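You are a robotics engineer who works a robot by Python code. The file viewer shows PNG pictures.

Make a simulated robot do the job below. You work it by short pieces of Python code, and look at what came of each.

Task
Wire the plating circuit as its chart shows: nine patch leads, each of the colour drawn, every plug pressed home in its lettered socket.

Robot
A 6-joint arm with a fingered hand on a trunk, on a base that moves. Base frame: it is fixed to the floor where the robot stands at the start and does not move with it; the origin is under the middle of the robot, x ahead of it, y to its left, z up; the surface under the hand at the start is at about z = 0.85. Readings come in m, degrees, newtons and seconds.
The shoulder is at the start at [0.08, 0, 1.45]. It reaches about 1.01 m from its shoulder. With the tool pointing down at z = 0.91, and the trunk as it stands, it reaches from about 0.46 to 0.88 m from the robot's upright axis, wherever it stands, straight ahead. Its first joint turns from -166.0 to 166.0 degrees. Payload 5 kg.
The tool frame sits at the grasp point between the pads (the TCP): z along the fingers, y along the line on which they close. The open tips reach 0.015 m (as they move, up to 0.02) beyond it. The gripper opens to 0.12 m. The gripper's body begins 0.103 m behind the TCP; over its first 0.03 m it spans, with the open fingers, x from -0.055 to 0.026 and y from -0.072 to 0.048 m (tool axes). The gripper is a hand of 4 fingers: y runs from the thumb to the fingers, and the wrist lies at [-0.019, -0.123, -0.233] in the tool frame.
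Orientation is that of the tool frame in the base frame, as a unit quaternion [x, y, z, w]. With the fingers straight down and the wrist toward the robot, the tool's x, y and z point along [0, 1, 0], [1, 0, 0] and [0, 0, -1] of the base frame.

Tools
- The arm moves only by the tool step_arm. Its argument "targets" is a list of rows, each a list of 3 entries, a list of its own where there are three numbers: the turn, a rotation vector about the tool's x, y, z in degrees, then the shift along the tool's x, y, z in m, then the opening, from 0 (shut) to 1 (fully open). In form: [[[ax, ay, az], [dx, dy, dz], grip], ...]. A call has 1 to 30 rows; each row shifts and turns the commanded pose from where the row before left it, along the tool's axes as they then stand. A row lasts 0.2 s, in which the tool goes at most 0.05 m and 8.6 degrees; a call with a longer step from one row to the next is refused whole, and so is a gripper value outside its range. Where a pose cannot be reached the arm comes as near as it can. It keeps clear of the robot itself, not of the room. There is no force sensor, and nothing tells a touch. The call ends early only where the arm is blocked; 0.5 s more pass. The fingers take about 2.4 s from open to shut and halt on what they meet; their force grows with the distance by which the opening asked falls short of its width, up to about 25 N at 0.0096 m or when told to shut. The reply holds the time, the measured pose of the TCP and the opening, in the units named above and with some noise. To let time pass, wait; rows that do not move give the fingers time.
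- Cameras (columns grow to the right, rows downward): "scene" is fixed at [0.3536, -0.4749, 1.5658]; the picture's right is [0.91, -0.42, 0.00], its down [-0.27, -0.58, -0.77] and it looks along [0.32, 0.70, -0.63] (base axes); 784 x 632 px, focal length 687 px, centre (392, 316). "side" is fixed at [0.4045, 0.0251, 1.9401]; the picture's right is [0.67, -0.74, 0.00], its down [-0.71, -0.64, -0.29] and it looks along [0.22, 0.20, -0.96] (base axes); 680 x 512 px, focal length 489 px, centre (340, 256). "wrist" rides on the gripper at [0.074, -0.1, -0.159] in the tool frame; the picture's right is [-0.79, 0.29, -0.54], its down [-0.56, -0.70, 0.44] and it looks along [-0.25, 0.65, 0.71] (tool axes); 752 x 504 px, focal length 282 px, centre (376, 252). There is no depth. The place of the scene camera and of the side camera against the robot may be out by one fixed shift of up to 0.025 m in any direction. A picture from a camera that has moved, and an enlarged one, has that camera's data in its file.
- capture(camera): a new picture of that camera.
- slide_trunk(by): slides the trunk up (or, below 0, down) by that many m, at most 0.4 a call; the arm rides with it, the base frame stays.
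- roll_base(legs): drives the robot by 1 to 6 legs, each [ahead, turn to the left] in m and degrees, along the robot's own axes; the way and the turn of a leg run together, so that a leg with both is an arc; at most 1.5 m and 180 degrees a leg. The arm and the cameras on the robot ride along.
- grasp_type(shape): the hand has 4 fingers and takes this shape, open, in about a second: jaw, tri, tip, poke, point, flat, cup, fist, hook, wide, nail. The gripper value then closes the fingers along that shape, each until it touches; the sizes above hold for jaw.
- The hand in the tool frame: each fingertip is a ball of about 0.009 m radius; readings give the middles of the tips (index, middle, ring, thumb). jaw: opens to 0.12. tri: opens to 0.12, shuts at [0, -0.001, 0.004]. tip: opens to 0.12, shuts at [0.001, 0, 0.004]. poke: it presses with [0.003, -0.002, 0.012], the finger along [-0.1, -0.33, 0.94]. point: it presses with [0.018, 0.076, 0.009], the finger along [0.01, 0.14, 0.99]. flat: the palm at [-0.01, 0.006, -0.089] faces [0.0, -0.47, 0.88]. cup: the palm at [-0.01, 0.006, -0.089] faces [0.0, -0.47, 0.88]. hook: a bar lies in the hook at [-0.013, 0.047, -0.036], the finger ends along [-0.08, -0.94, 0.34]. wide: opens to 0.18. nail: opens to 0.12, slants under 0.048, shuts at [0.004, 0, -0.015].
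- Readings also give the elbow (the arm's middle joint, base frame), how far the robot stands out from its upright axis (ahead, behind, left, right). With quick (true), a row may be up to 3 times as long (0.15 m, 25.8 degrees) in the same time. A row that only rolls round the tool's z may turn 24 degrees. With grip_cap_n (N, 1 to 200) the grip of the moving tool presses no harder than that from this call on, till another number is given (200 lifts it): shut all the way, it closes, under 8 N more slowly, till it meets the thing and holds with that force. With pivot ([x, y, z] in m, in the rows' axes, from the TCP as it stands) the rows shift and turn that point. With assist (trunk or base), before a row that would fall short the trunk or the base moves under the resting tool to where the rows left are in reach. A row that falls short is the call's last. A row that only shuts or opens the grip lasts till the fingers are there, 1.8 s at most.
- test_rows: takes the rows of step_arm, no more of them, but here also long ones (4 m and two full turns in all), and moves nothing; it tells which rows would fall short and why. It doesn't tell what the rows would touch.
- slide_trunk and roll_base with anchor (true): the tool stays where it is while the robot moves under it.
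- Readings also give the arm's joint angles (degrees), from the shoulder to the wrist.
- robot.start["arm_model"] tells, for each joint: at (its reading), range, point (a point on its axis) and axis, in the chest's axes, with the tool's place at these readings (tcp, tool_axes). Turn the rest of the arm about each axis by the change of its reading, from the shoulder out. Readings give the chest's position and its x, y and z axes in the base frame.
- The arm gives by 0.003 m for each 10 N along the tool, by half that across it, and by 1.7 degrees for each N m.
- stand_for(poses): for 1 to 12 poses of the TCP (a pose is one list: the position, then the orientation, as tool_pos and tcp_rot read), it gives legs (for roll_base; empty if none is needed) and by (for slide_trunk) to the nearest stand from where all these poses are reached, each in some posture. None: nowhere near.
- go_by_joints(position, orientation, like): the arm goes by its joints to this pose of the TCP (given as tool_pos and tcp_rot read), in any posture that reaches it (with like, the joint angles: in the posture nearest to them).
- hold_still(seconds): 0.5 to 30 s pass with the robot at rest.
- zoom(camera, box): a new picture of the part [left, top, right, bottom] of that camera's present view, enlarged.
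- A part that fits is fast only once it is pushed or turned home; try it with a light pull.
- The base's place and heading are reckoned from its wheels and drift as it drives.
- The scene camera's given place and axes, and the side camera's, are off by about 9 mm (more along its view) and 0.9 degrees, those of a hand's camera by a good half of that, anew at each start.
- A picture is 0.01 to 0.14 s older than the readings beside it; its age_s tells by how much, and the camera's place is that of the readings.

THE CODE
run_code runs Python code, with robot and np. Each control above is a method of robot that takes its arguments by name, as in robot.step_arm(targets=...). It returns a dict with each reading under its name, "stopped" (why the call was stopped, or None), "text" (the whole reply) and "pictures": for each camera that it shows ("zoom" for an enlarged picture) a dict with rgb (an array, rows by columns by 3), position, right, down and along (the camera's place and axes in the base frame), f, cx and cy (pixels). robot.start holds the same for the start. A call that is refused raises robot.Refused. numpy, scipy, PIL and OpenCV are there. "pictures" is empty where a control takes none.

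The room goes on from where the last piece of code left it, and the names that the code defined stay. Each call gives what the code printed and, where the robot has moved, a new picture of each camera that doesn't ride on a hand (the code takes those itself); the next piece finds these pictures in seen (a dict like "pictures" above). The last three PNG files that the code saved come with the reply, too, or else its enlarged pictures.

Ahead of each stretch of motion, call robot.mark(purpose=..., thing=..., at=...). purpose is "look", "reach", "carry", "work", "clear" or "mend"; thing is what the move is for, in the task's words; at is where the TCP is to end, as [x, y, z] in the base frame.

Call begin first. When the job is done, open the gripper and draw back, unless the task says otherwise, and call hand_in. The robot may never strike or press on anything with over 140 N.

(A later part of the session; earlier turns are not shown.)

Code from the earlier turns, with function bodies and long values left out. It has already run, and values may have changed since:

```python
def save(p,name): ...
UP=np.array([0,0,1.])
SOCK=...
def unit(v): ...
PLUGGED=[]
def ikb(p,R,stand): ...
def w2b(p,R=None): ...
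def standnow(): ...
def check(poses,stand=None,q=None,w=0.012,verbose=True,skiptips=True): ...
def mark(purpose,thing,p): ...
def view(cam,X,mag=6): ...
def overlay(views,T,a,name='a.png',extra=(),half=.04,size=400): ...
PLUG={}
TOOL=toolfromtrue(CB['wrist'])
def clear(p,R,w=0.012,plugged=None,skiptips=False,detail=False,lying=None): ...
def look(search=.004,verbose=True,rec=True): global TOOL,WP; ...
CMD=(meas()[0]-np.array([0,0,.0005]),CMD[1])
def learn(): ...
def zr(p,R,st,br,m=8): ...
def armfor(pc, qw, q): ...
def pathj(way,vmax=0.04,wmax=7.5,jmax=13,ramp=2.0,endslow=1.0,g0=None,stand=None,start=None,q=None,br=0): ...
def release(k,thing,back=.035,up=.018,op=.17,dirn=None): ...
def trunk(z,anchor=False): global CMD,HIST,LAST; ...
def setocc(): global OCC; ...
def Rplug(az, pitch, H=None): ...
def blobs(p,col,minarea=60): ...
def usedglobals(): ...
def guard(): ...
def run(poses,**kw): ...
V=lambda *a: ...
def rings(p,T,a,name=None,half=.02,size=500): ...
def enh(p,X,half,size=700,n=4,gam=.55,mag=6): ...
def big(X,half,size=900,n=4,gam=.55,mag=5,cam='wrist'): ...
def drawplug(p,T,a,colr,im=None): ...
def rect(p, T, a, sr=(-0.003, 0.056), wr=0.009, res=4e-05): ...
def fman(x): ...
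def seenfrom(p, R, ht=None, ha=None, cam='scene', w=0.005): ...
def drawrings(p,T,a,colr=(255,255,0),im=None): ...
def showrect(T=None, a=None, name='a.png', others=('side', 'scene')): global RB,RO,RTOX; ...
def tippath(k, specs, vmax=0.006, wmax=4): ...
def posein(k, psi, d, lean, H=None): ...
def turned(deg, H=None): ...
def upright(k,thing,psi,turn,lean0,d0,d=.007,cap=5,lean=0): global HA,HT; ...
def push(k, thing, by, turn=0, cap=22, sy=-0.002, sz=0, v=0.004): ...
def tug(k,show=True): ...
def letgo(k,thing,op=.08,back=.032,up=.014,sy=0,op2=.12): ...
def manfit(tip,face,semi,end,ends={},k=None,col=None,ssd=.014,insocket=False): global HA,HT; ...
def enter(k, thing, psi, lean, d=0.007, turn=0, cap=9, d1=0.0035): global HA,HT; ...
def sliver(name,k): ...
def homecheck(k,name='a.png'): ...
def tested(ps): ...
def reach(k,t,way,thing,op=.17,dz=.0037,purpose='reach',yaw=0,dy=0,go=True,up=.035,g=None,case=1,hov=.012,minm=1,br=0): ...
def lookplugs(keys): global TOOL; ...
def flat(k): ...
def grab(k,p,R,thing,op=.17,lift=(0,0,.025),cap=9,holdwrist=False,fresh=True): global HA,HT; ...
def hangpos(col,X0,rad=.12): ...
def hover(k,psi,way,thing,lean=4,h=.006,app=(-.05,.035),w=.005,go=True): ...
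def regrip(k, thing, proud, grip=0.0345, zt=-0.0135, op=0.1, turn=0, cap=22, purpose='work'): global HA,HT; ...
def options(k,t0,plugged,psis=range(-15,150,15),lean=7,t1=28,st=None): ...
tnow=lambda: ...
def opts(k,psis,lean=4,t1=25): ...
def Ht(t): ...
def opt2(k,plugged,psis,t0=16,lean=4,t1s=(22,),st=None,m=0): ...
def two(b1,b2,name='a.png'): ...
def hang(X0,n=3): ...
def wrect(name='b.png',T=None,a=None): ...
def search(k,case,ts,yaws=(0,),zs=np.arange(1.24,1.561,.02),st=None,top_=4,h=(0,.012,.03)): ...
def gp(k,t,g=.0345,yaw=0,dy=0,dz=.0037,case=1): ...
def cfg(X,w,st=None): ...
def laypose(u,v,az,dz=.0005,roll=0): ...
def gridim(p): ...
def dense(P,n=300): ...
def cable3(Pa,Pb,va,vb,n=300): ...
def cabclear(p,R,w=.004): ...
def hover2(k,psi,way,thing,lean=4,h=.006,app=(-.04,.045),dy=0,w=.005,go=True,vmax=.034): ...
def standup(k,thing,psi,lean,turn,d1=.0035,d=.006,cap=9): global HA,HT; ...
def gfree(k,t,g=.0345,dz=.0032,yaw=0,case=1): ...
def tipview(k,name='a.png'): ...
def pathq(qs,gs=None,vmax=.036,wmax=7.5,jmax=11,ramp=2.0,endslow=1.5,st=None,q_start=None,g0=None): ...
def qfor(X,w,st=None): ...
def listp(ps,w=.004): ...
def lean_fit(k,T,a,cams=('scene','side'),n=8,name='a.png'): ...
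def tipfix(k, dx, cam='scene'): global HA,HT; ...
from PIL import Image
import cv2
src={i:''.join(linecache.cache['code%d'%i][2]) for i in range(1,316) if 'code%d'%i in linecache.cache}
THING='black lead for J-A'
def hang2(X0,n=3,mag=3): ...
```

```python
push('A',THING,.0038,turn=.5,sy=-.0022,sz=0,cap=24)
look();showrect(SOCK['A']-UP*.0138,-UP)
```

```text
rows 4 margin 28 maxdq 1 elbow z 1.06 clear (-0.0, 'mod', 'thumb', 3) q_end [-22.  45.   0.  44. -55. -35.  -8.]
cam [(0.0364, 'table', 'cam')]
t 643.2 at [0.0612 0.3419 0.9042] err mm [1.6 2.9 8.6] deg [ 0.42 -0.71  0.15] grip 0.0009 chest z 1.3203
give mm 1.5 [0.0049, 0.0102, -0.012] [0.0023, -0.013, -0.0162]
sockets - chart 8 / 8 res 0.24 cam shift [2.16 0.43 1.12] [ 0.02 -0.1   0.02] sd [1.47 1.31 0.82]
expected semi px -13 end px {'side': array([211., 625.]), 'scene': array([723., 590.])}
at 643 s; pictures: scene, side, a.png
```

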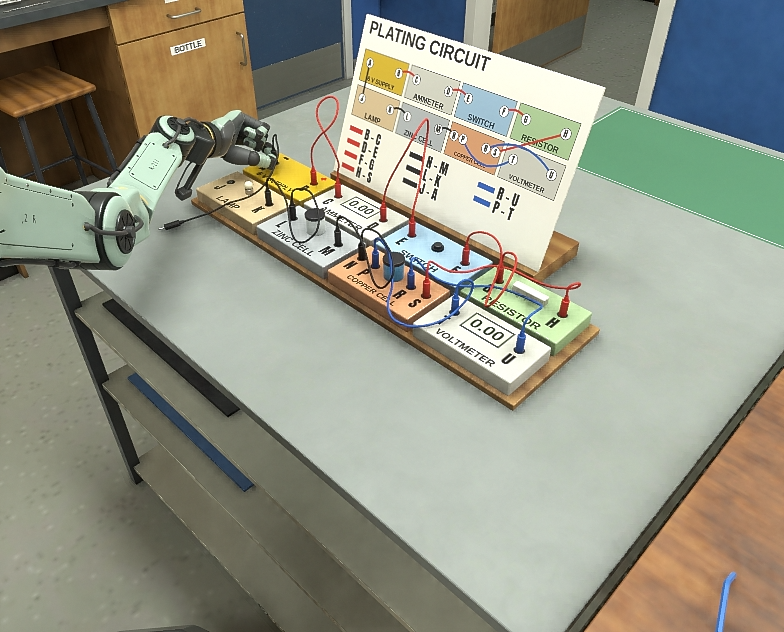

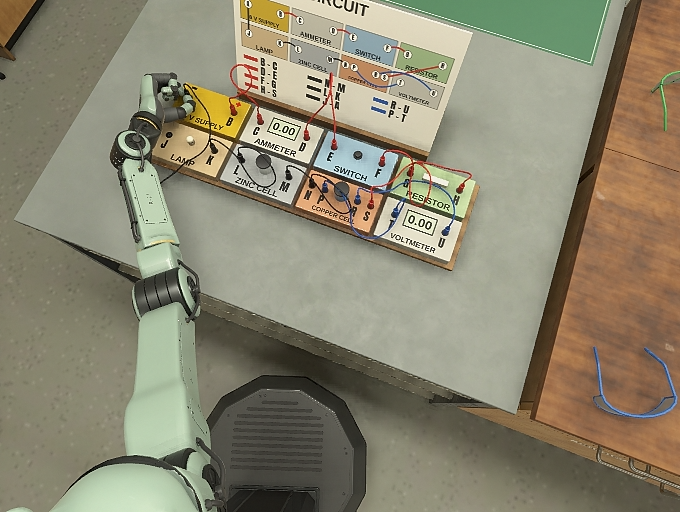

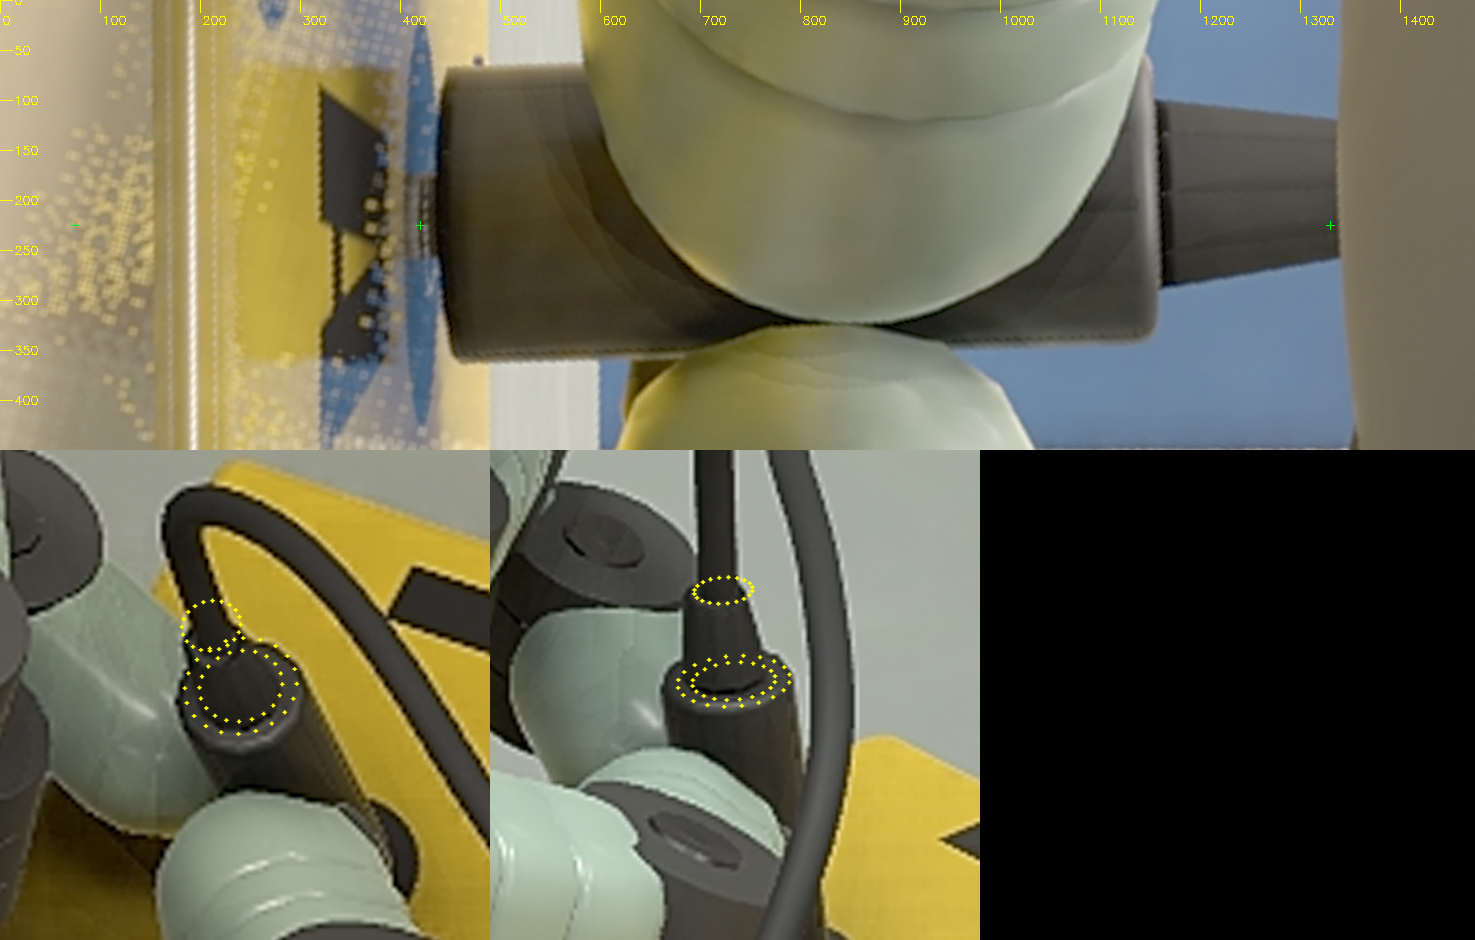

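```python
OCC=None
ims=[]
for c in ('wrist','scene','side'):
    pp=big(SOCK['A']+UP*.004,.016,500,n=3,gam=.7,mag=6,cam=c);ims.append(pp['rgb'])
Image.fromarray(np.hstack(ims)).save('a.png')
```

```text
at 643 s; pictures: a.png
```

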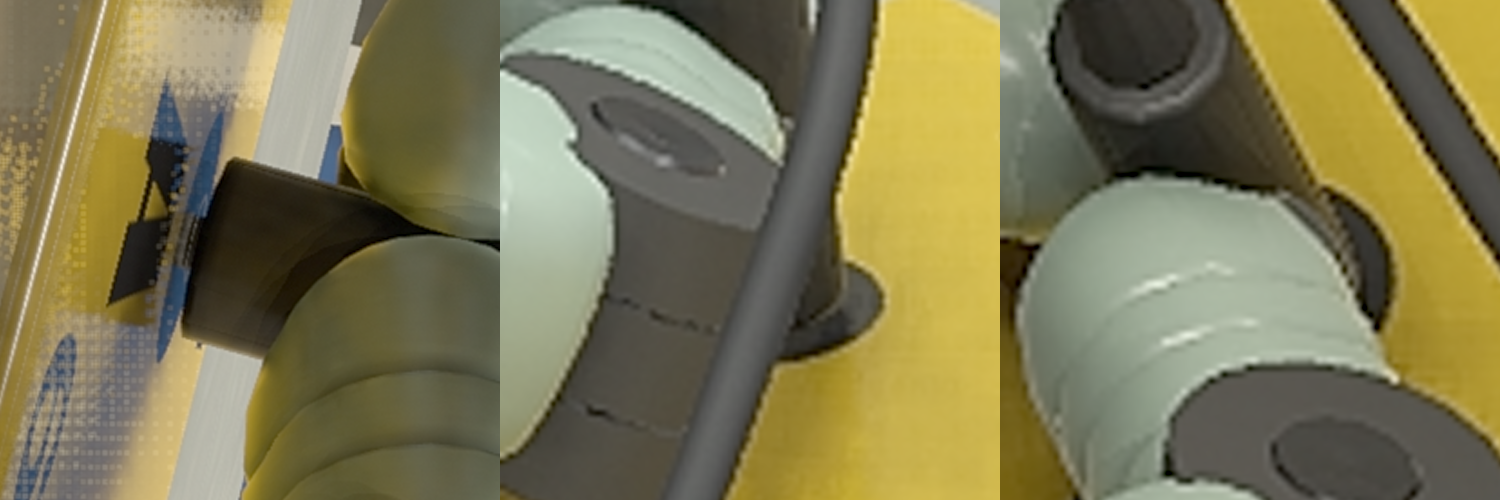

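```python
push('A',THING,.0022,turn=.3,sy=-.001,sz=.0012,cap=24)
look();showrect(SOCK['A']-UP*.0138,-UP)
```

```text
rows 3 margin 29 maxdq 1 elbow z 1.06 clear (-0.0022, 'mod', 'thumb', 2) q_end [-22.  45.   0.  44. -54. -35.  -9.]
cam [(0.0351, 'table', 'cam')]
t 644.1 at [0.0615 0.3408 0.9027] err mm [1.4 3.3 9.3] deg [ 0.68 -0.43  0.36] grip 0.001 chest z 1.3203
give mm 0.7 [0.0049, 0.0102, -0.012] [0.0023, -0.013, -0.0162]
sockets - chart 9 / 9 res 0.17 cam shift [1.18 0.76 0.13] [0.05 0.01 0.08] sd [1.39 1.27 0.78]
expected semi px -13 end px {'side': array([211., 625.]), 'scene': array([723., 590.])}
at 644 s; pictures: scene, side, a.png
```

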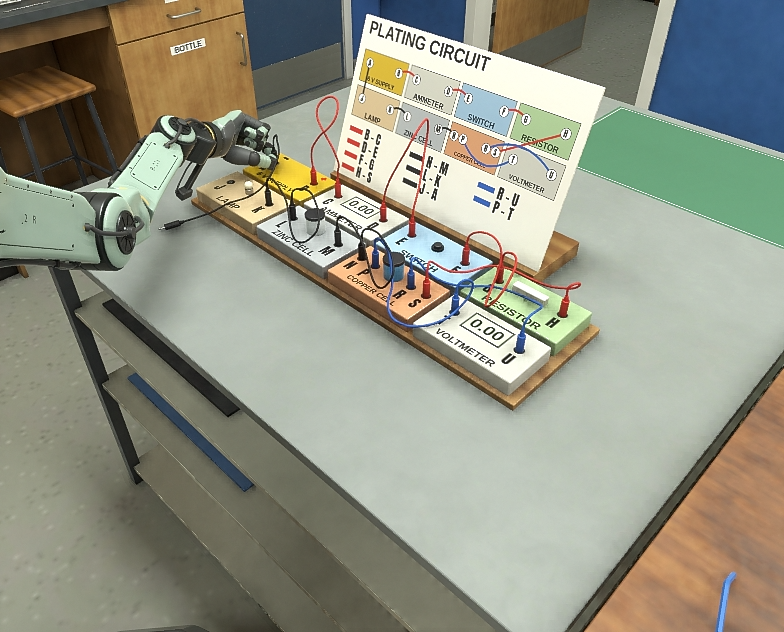

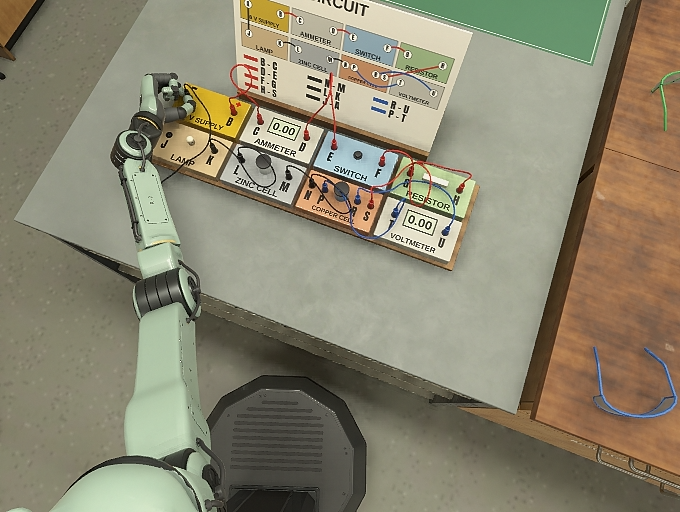

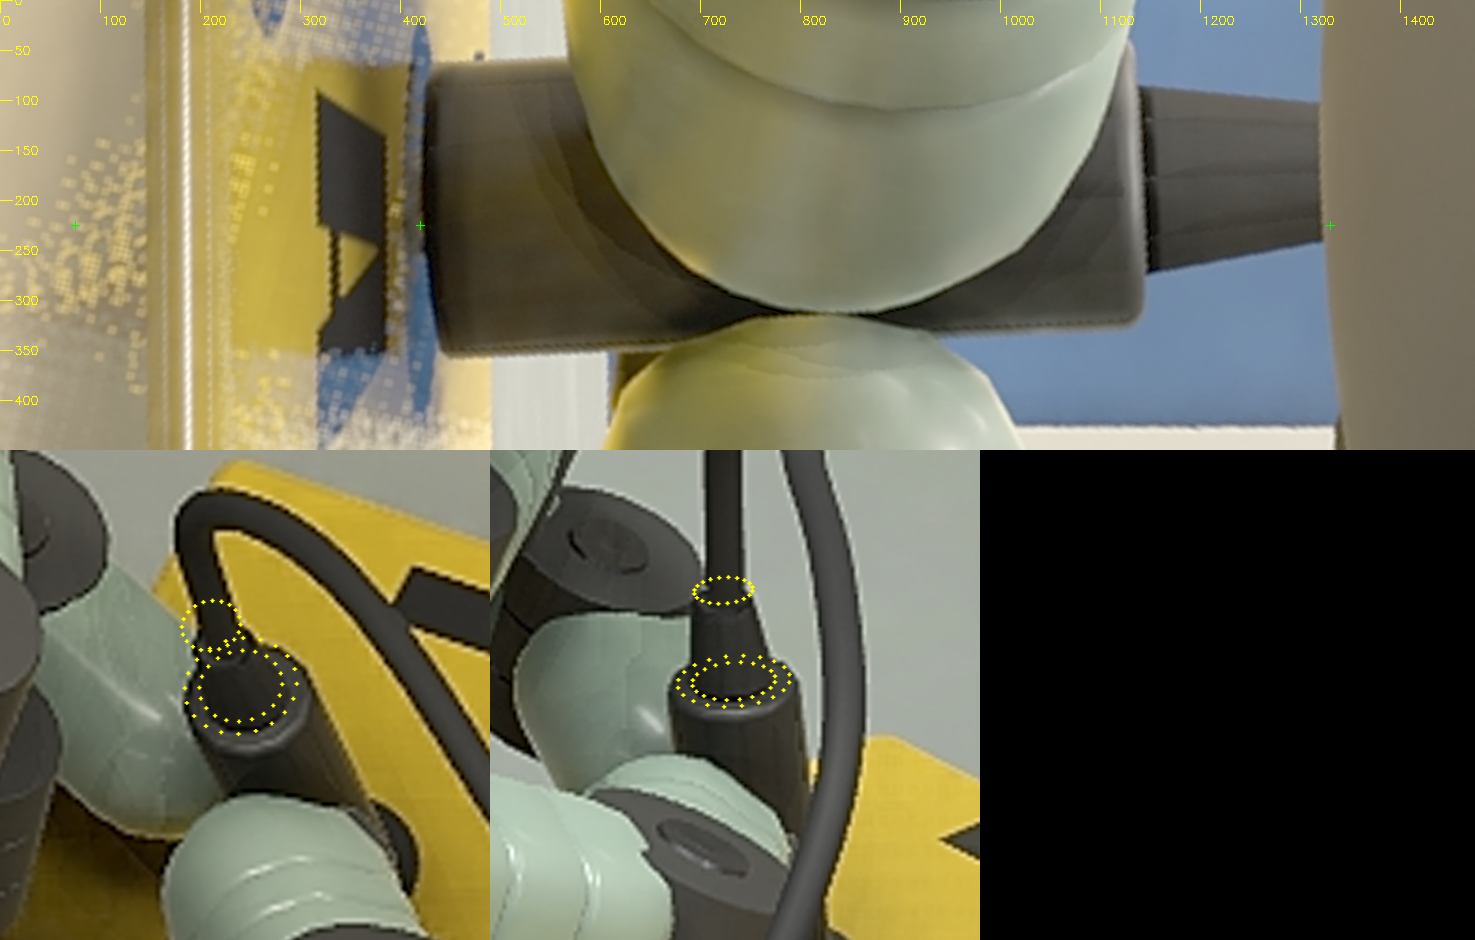

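```python
push('A',THING,.0002,turn=0,sy=.0036,sz=0,cap=24)
look();showrect(SOCK['A']-UP*.0138,-UP)
```

```text
rows 3 margin 27 maxdq 1 elbow z 1.06 clear (-0.0024, 'mod', 'thumb', 2) q_end [-22.  46.   0.  42. -55. -34.  -7.]
cam [(0.0349, 'table', 'cam')]
t 644.9 at [0.0628 0.3419 0.902 ] err mm [0.9 1.3 8.8] deg [ 0.5  -0.34  0.25] grip 0.0011 chest z 1.3203
give mm -0.5 [0.0049, 0.0102, -0.012] [0.0037, -0.013, -0.0171]
sockets - chart 9 / 9 res 0.20 cam shift [-0.13  0.2   0.6 ] [-0.03  0.02 -0.11] sd [1.36 1.25 0.76]
expected semi px -13 end px {'side': array([211., 625.]), 'scene': array([723., 590.])}
at 645 s; pictures: scene, side, a.png
```

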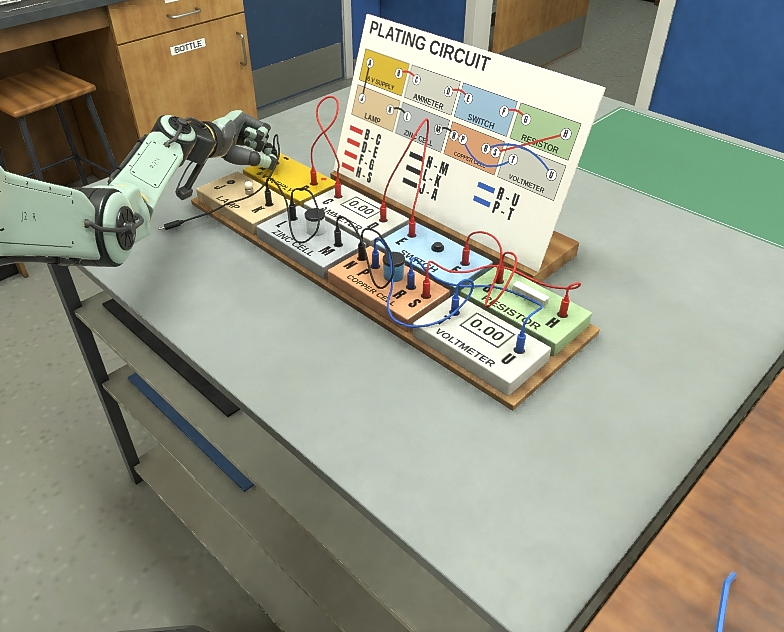

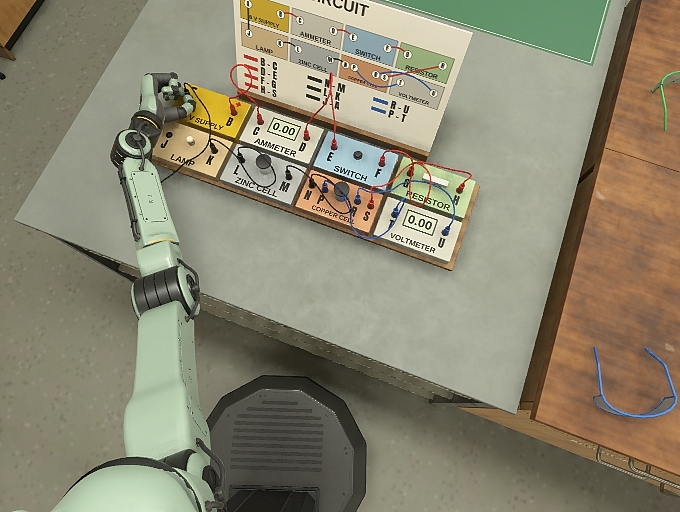

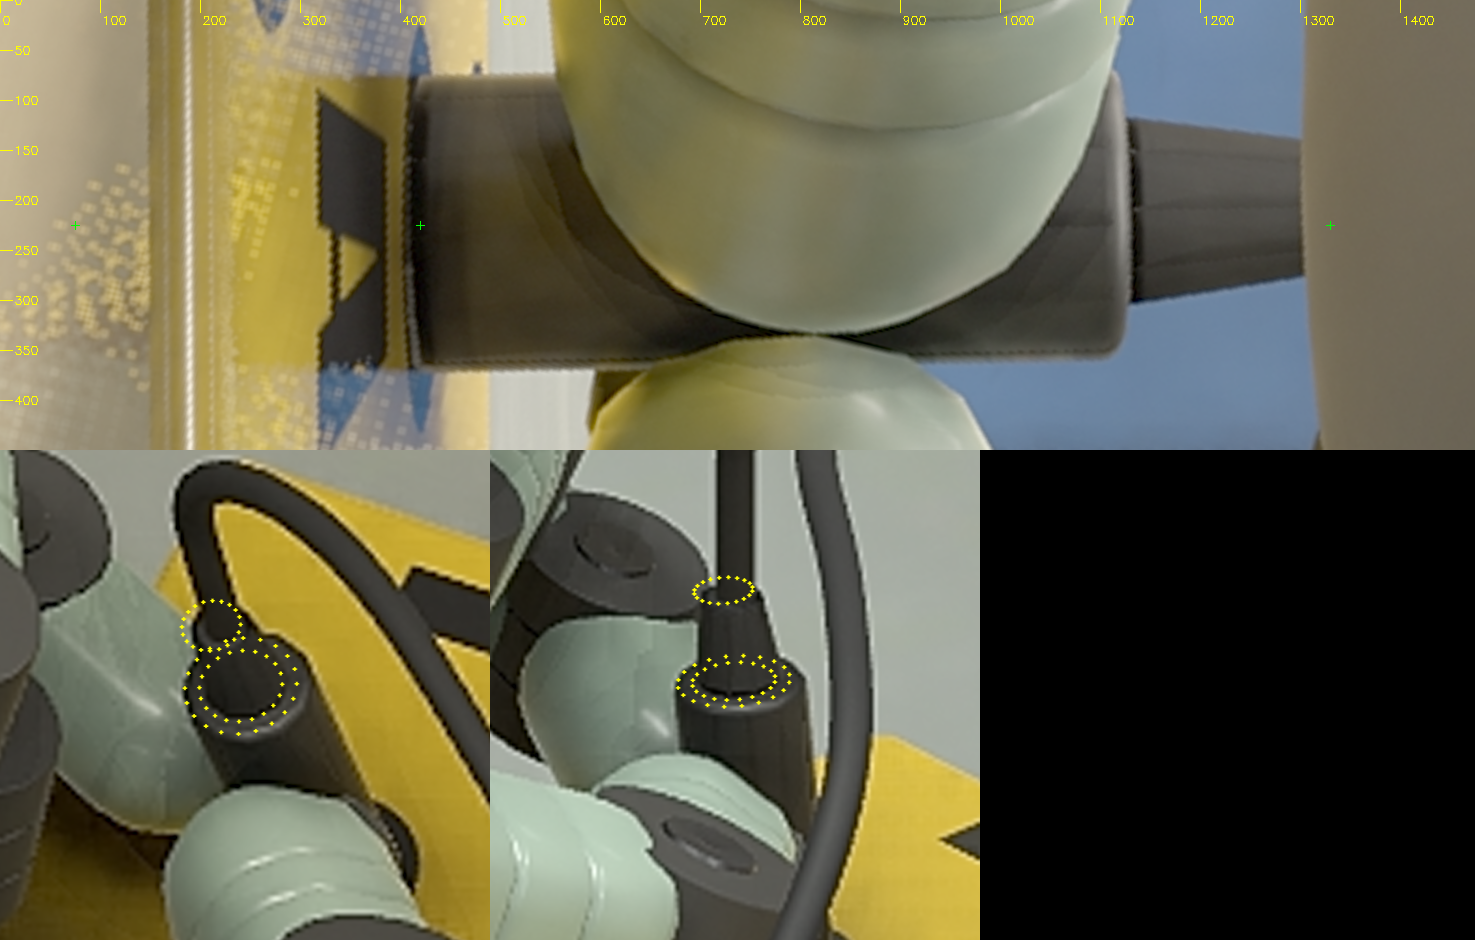

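```python
tug('A',show=False);homecheck('A')
OCC=None
z1=view('scene',V(-.04,.32,.92),4)['rgb'];z2=view('side',V(-.04,.32,.92),4)['rgb']
Image.fromarray(np.hstack([cv2.resize(z1,(744,600)),cv2.resize(z2,(797,600))])).save('b.png')
```

```text
t 646.4 at [0.0627 0.3416 0.9023] err mm [ 0.8  1.  -0.5] deg [0.16 0.   0.12] grip 0.0017 chest z 1.3205
hand rose mm 0.3 [0.0066, 0.0096, -0.0134] [0.0042, -0.0127, -0.0165]
sockets J chart 10 / 10 res 0.22 cam shift [ 1.38  1.31 -0.19] [-0.06 -0.08 -0.01] sd [1.23 0.36 0.44]
expected semi px -15 end px {}
at 647 s; pictures: scene, side, a.png, b.png
```

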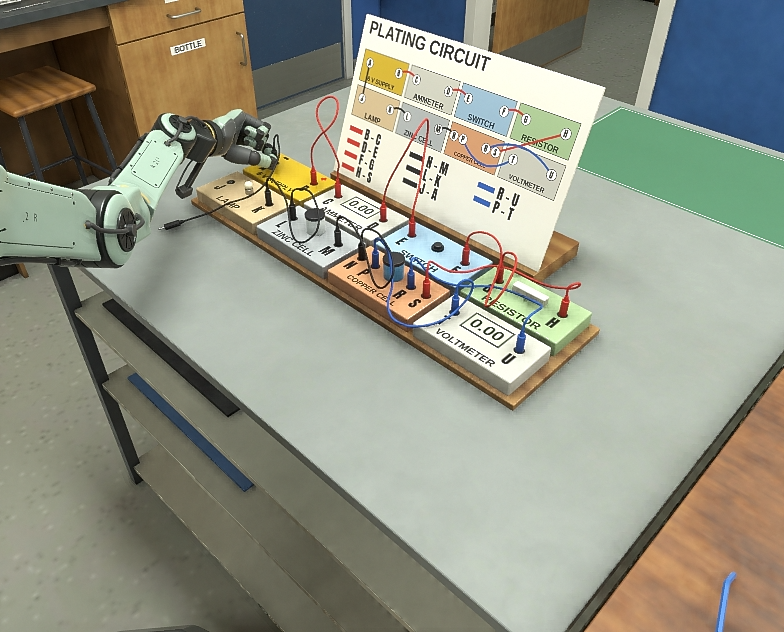

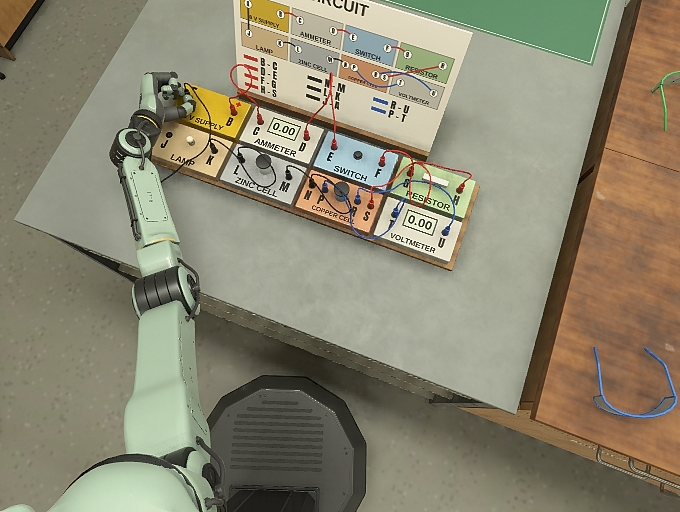

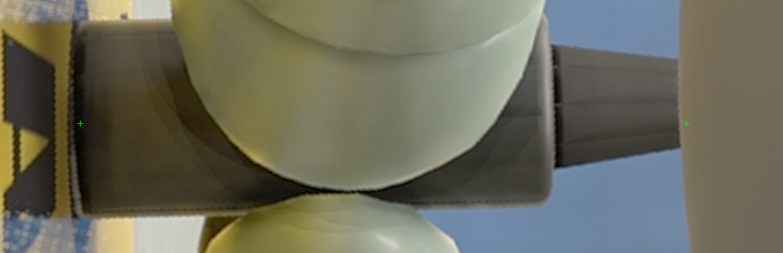

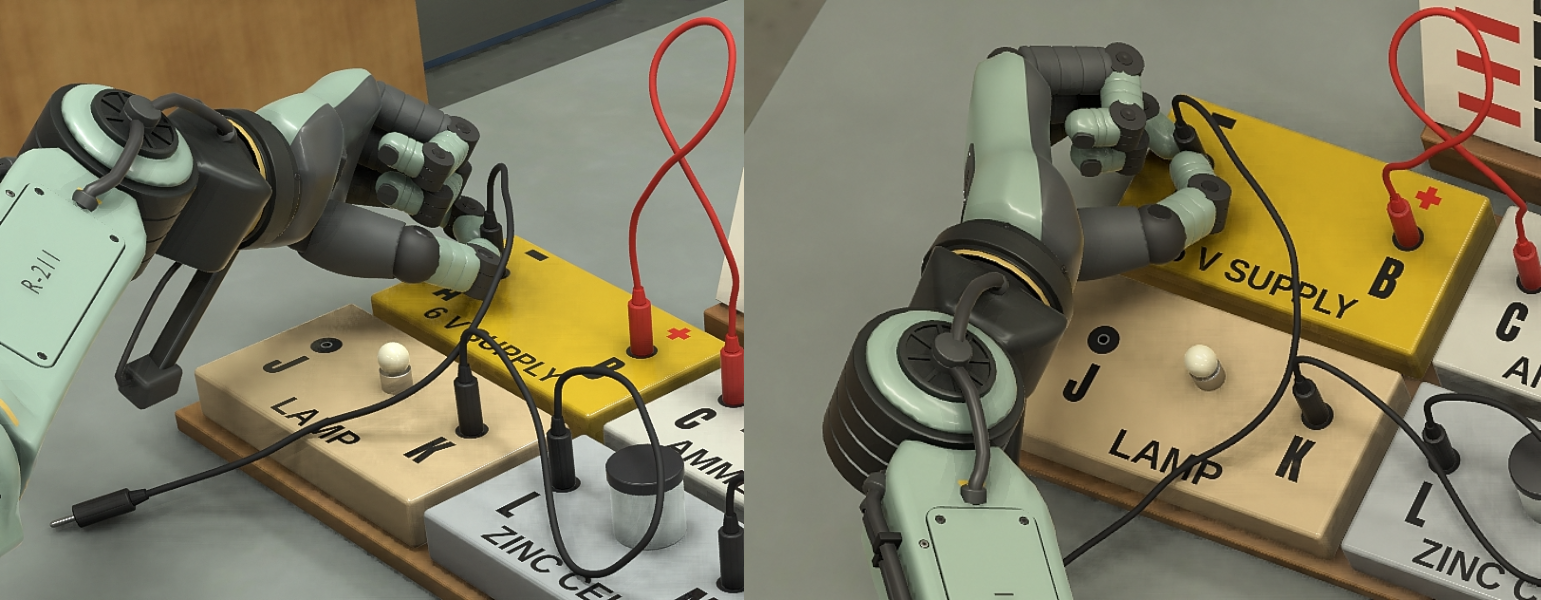

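```python
letgo('A',THING,op=.09,back=.034,up=.036,op2=.13);PLUGGED.append('A')
for i,s in src.items():
    if "gfree(" in s and i<312: print('#####',i);print(s[:1500])
OCC=None
z1=view('scene',V(-.19,.33,.87),6)['rgb'];z2=view('side',V(-.19,.33,.87),6)['rgb']
Image.fromarray(np.hstack([cv2.resize(z1,(744,600)),cv2.resize(z2,(797,600))])).save('b.png')
```

```text
rows 6 margin 31 maxdq 3 elbow z 1.05 clear (0.0088, 'mod', 'thumb', 0) q_end [-25.  43.   0.  56. -47. -43. -18.]
t 649.2 at [0.0338 0.3582 0.9389] err mm [1.4 0.7 0.1] deg [0.16 0.   0.12] grip 0.0152 chest z 1.3205
##### 246
cp,cR=w2b(*CMD);y=unit(np.r_[cR[:2,1],0]);hd=-np.cross(-UP,y)
for b_,u_ in((0,0),(.008,.008),(.016,.018),(.028,.035)):
    print(b_,u_,clear(cp+hd*b_+UP*u_,cR,.011,detail=True)[:2],{n:(float(v[0]) if isinstance(v,tuple) else float(v)) for n,v in cabclear(cp+hd*b_+UP*u_,cR,.011).items() if 'plug' not in n})
setocc();T,a=V(-.178,-.238,.8525),unit(V(-.86,-.08,-.5))
vs=[view(c,T-a*.02,6) for c in('scene','side')];T,a=fitms(vs,T,a,'R',n=8,flat=False,prior=(.01,.3));overlay(vs,T,a,'a.png',half=.035,size=350);PLUG['R4a']=(T,a)
##### 247
letgo('G',THING,op=.09,back=.026,up=.036,op2=.13);PLUGGED.append('G')
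OCC=None;setocc()
T,a=PLUG['R4a'];vs=[view(c,T-a*.02,6) for c in('scene','side')];PLUG['R4a']=fitms(vs,T,a,'R',n=4,flat=False,prior=(.01,.3));overlay(vs,*PLUG['R4a'],'a.png',half=.035,size=350)
p,R=gfree('R4a',19)
way=[(V(-.01,-.21,.985),None,.15),(V(-.115,-.23,.975),None,.18),(p-R[:,2]*.045,R,.18),(p-R[:,2]*.016,R,.18)]
ps=pathj(way,endslow=2);check(ps)
for i,(a_,b_,g_) in enumerate(ps): print(i,np.round(a_,3),clear(a_,b_,.02,lying=PLUG),{n:(float(v[0]) if isinstance(v,tuple) else float(v)) for n,v in cabclear(a_,b_,.02).items() if 'plug' not in n})
##### 250
p,R=gfree('R4a',19,dz=.0032)
mark('reach',THING,p)
grab('R4a',p,R,THING,op=.18,lift=(0,0,.03),fresh=False,holdwrist=True)
##### 275
tug('E',show=False);homecheck('E')
setocc();T,a=PLUG['R2a'];vs=[view(c,T-a*.02,6) for c in('scene','side')];PLUG['R2a']=fitms(vs,T,a,'R',n=10,flat=False,prior=(.01,.3));overlay(vs,*PLUG['R2a'],'b.png',half=.035,size=350)
st=standnow()
for t in(12,19):
    p,R=gfree('R2a',t);so=ikb(p,R,st)
    print(t,zr(p,R,st,0),np.round(np.degrees(so[0])) if so else None,clear(p,R,.02,detail=True)[:3])
OCC=None;save(view('scene',V(-.06,-.06,.92),3.5),'c.png')
##### 276
##### 277
letgo('E',THING,op=.09,back=.024,up=.038,op2=.13);PLUGGED.append('E')
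setocc();lean_fit('R2a',*PLUG['R2a'],n=3)
p,R=gfree('R2a',12,g=.034)
way=[(V(-.01,-.015,.995),None,.15),(V(-.12,-.035,.985),None,.17),(p-R[:,2]*.05,R,.17),(p-R[:,2]*.017,R,.17)]
ps=pathj(way,endslow=2.5);mm,dq,cl,_=check(ps)
for i,(a_,b_,g_) in enumerate(ps): print(i,np.round(a_,3),clear(a_,b_,.02,lying=PLUG))
assert mm>4 and cl[0]>.01 and dq<20
mark('reach',THING,p);run(ps);learn();look();save(WP,'b.png')
##### 279
p,R=gfree('R2a',13,g=.034,dz=.0032)
mark('reach',THING,p)
grab('R2a',p,R,THING,op=.17,lift=(-.004,.002,.032),fresh=False)
at 649 s; pictures: scene, side, b.png
```

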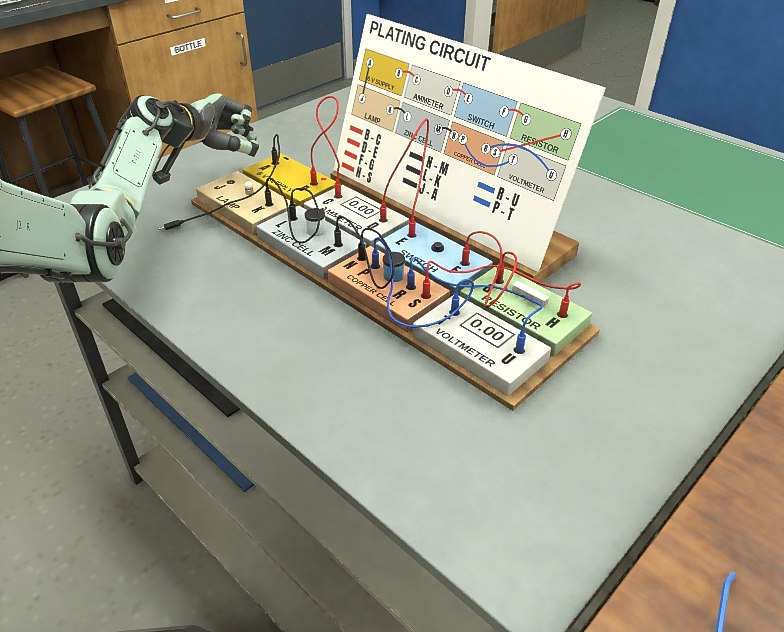

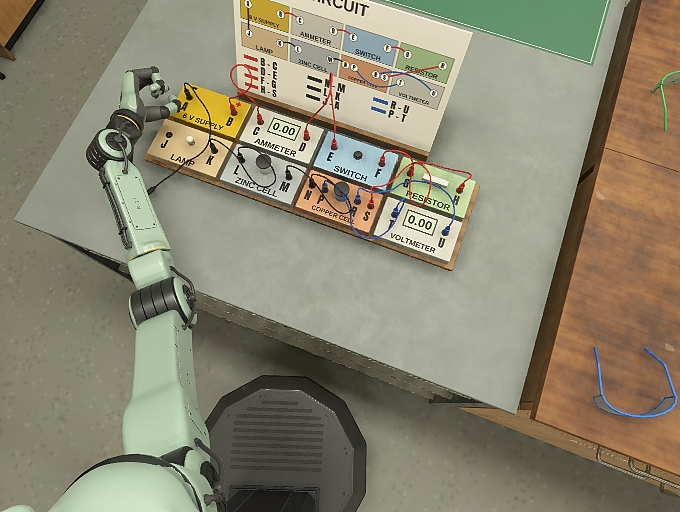

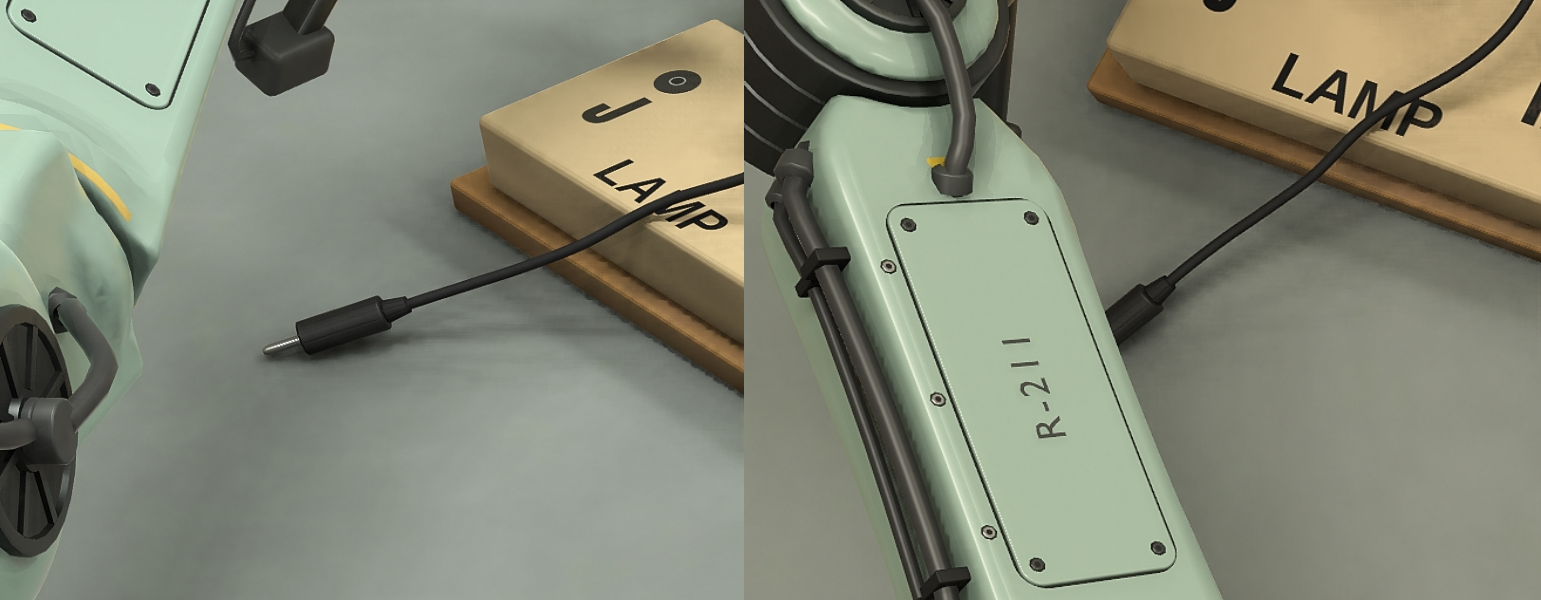

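```python
print(src[278])
setocc();lean_fit('K3a',V(-.222,.352,.8525),unit(V(-.78,.55,-.3)),n=10)
print(PLUG['K3a'],np.degrees(np.arctan2(PLUG['K3a'][1][1],PLUG['K3a'][1][0])),np.degrees(np.arcsin(PLUG['K3a'][1][2])))
st=standnow()
for t in(10,13,16,19):
    p,R=gfree('K3a',t,g=.034);so=ikb(p,R,st)
    print(t,zr(p,R,st,0),np.round(np.degrees(so[0])) if so else None,clear(p,R,.02,detail=True)[:3])
```

```text
lookplugs(['R2a']);print('tool seen - cmd',np.round((TOOL[0]-w2b(*CMD)[0])*1e3,2))
T,a=PLUG['R2a'];overlay([view('wrist',T-a*.02,4),view('scene',T-a*.02,6)],T,a,'a.png',half=.035,size=500)
energy [np.float64(45.9), np.float64(45.8), np.float64(45.7), np.float64(45.7), np.float64(45.7)] tip spread mm [0.01 0.01 0.02]
plug tip [-0.2195  0.3541  0.8529] axis [-0.8071  0.5402 -0.2384] inl [52, 24] sd mm [0.05 0.09 0.07]
(array([-0.2195,  0.3541,  0.8529]), array([-0.8071,  0.5402, -0.2384])) 146.204485954427 -13.79020737645887
10 124-156 [-21.  26.   0.  90.   7. -79. -17.] [(0.0045, 'table', 'index'), (0.0241, 'board', 'ring'), (0.0262, 'mod', 'ring')]
13 124-156 [-20.  26.   0.  89.  10. -80. -16.] [(0.0045, 'table', 'index'), (0.0218, 'board', 'ring'), (0.0249, 'mod', 'ring')]
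16 124-156 [-18.  26.   0.  88.  13. -80. -16.] [(0.0045, 'table', 'thumb'), (0.0196, 'board', 'ring'), (0.0233, 'mod', 'ring')]
19 124-156 [-17.  27.   0.  87.  16. -80. -16.] [(0.0044, 'table', 'thumb'), (0.0174, 'board', 'ring'), (0.0217, 'mod', 'ring')]
at 649 s; pictures: a.png
```

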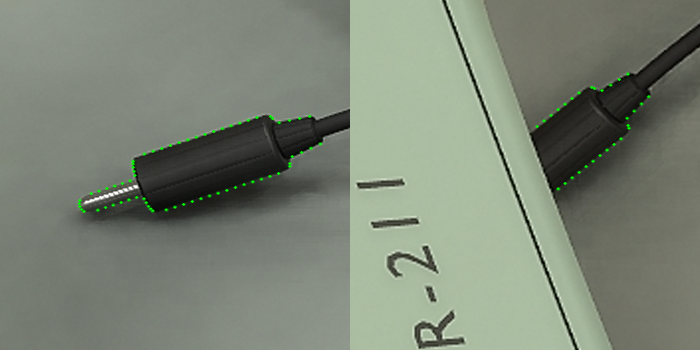

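```python
p,R=gfree('K3a',17,g=.034)
way=[(V(-.03,.37,.975),None,.15),(V(-.125,.358,.962),None,.17),(p-R[:,2]*.05,R,.17),(p-R[:,2]*.017,R,.17)]
ps=pathj(way,endslow=2.5);mm,dq,cl,_=check(ps)
for i,(a_,b_,g_) in enumerate(ps): print(i,np.round(a_,3),clear(a_,b_,.02,lying=PLUG))
assert mm>4 and cl[0]>.01 and dq<20
mark('reach',THING,p);run(ps);learn();look();save(WP,'b.png')
lookplugs(['K3a']);print('tool seen - cmd',np.round((TOOL[0]-w2b(*CMD)[0])*1e3,2))
T,a=PLUG['K3a'];overlay([view('wrist',T-a*.02,4),view('scene',T-a*.02,6)],T,a,'a.png',half=.035,size=500)
```

```text
rows 14 margin 28 maxdq 8 elbow z 0.98 clear (0.0255, 'mod', 'ring', 13) q_end [-18.  27.   0.  90.  14. -82. -16.]
0 [0.028 0.36  0.944] (0.0389, 'pA', 'index')
1 [0.012 0.365 0.958] (0.0576, 'lamp', 'thumb')
2 [-0.011  0.369  0.971] (0.0658, 'lamp', 'thumb')
3 [-0.037  0.37   0.975] (0.0719, 'lamp', 'thumb')
4 [-0.067  0.368  0.973] (0.0767, 'mod', 'thumb')
5 [-0.098  0.363  0.968] (0.0768, 'mod', 'thumb')
6 [-0.126  0.358  0.962] (0.0803, 'mod', 'thumb')
7 [-0.147  0.351  0.951] (0.0786, 'mod', 'index')
8 [-0.165  0.344  0.936] (0.0716, 'K3a', 'thumb')
9 [-0.178  0.338  0.92 ] (0.0575, 'K3a', 'thumb')
10 [-0.187  0.334  0.902] (0.043, 'K3a', 'thumb')
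11 [-0.188  0.334  0.882] (0.0241, 'K3a', 'index')
12 [-0.189  0.334  0.87 ] (0.0139, 'K3a', 'index')
13 [-0.189  0.335  0.865] (0.0107, 'K3a', 'index')
t 652.4 at [-0.1883  0.3343  0.8653] err mm [ 0.5 -0.4  0.2] deg [ 0.08  0.12 -0.1 ] grip 0.0201 chest z 1.3205
no landmarks
by plugs {'K3a': 57} cam shift [-0.54  1.96  1.63] [0.04 0.   0.02]
tool seen - cmd [-0.74 -1.18  1.32]
at 652 s; pictures: scene, side, b.png, a.png
```

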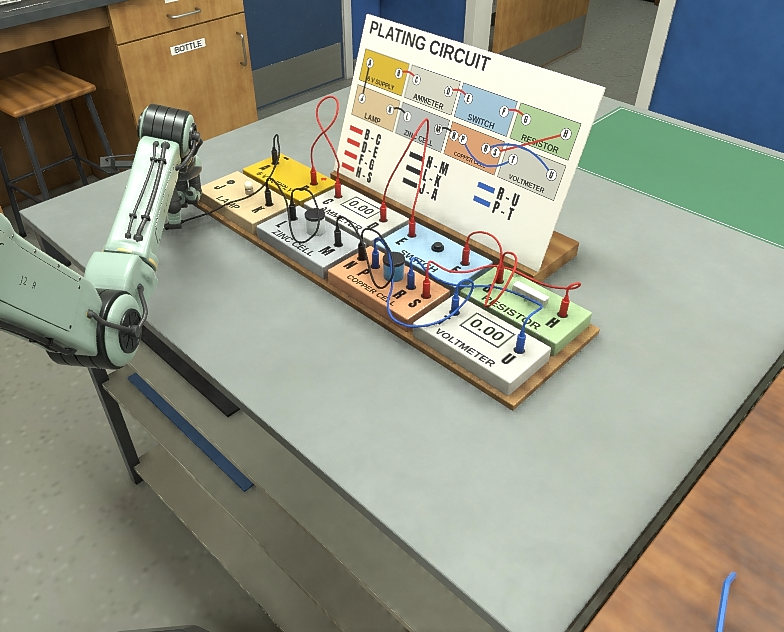

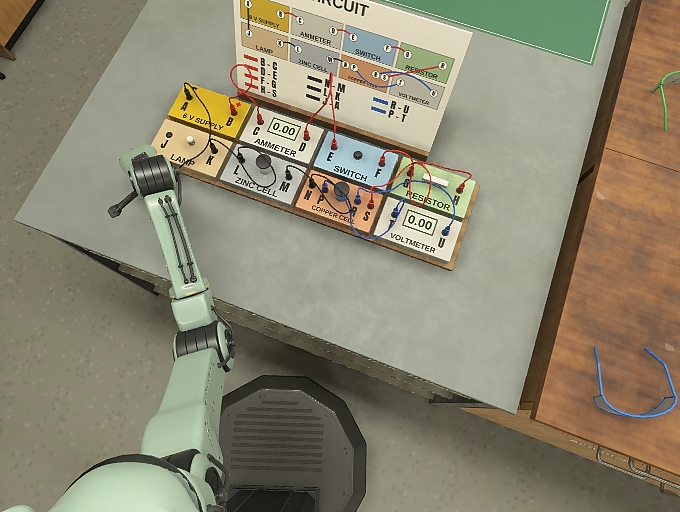

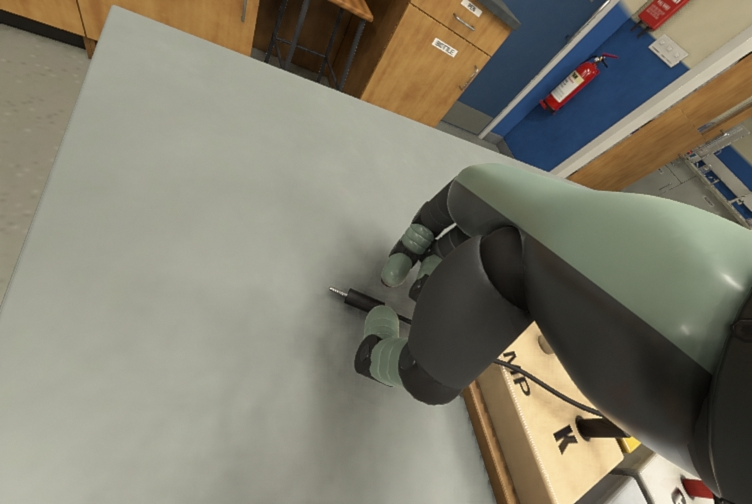

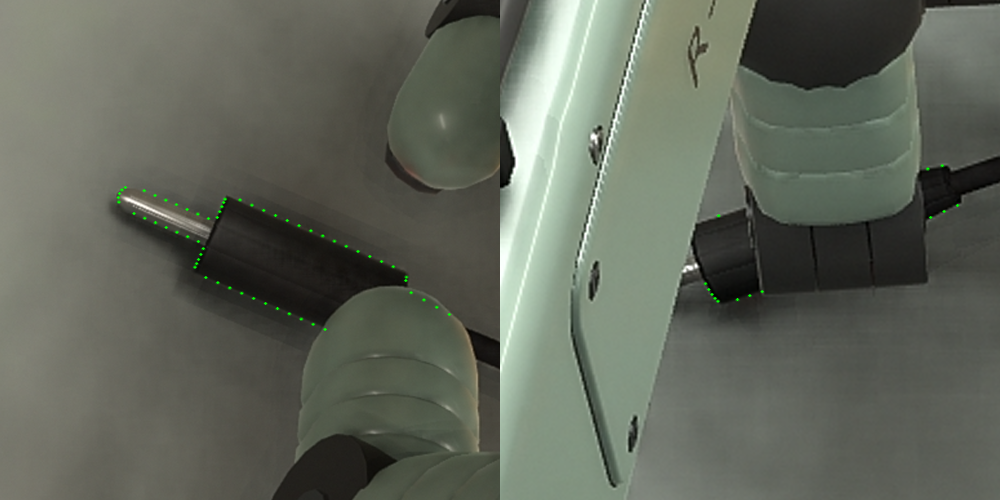

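```python
p,R=gfree('K3a',17,g=.034,dz=.0032)
mark('reach',THING,p)
grab('K3a',p,R,THING,op=.17,lift=(.002,0,.032),fresh=False)
```

```text
corr mm [ 0.7  1.2 -1.3]
t 654.8 at [-0.1887  0.3362  0.8488] err mm [ 0.1 -0.2  2. ] deg [-0.05  0.09  0.04] grip 0.0064 chest z 1.3205
[0.0051, 0.0108, -0.014] [0.003, -0.015, -0.0177] tips z [0.863  0.8666]
t 656.5 at [-0.1859  0.3357  0.8801] err mm [ 1.  -0.7  1.3] deg [-0.05  0.09  0.04] grip 0.0045 chest z 1.3205
[0.0051, 0.0097, -0.0142] [0.003, -0.015, -0.0177]
no landmarks
expected semi px 4 end px {'side': array([332., 625.]), 'scene': array([843., 660.])}
at 657 s; pictures: scene, side, a.png
```

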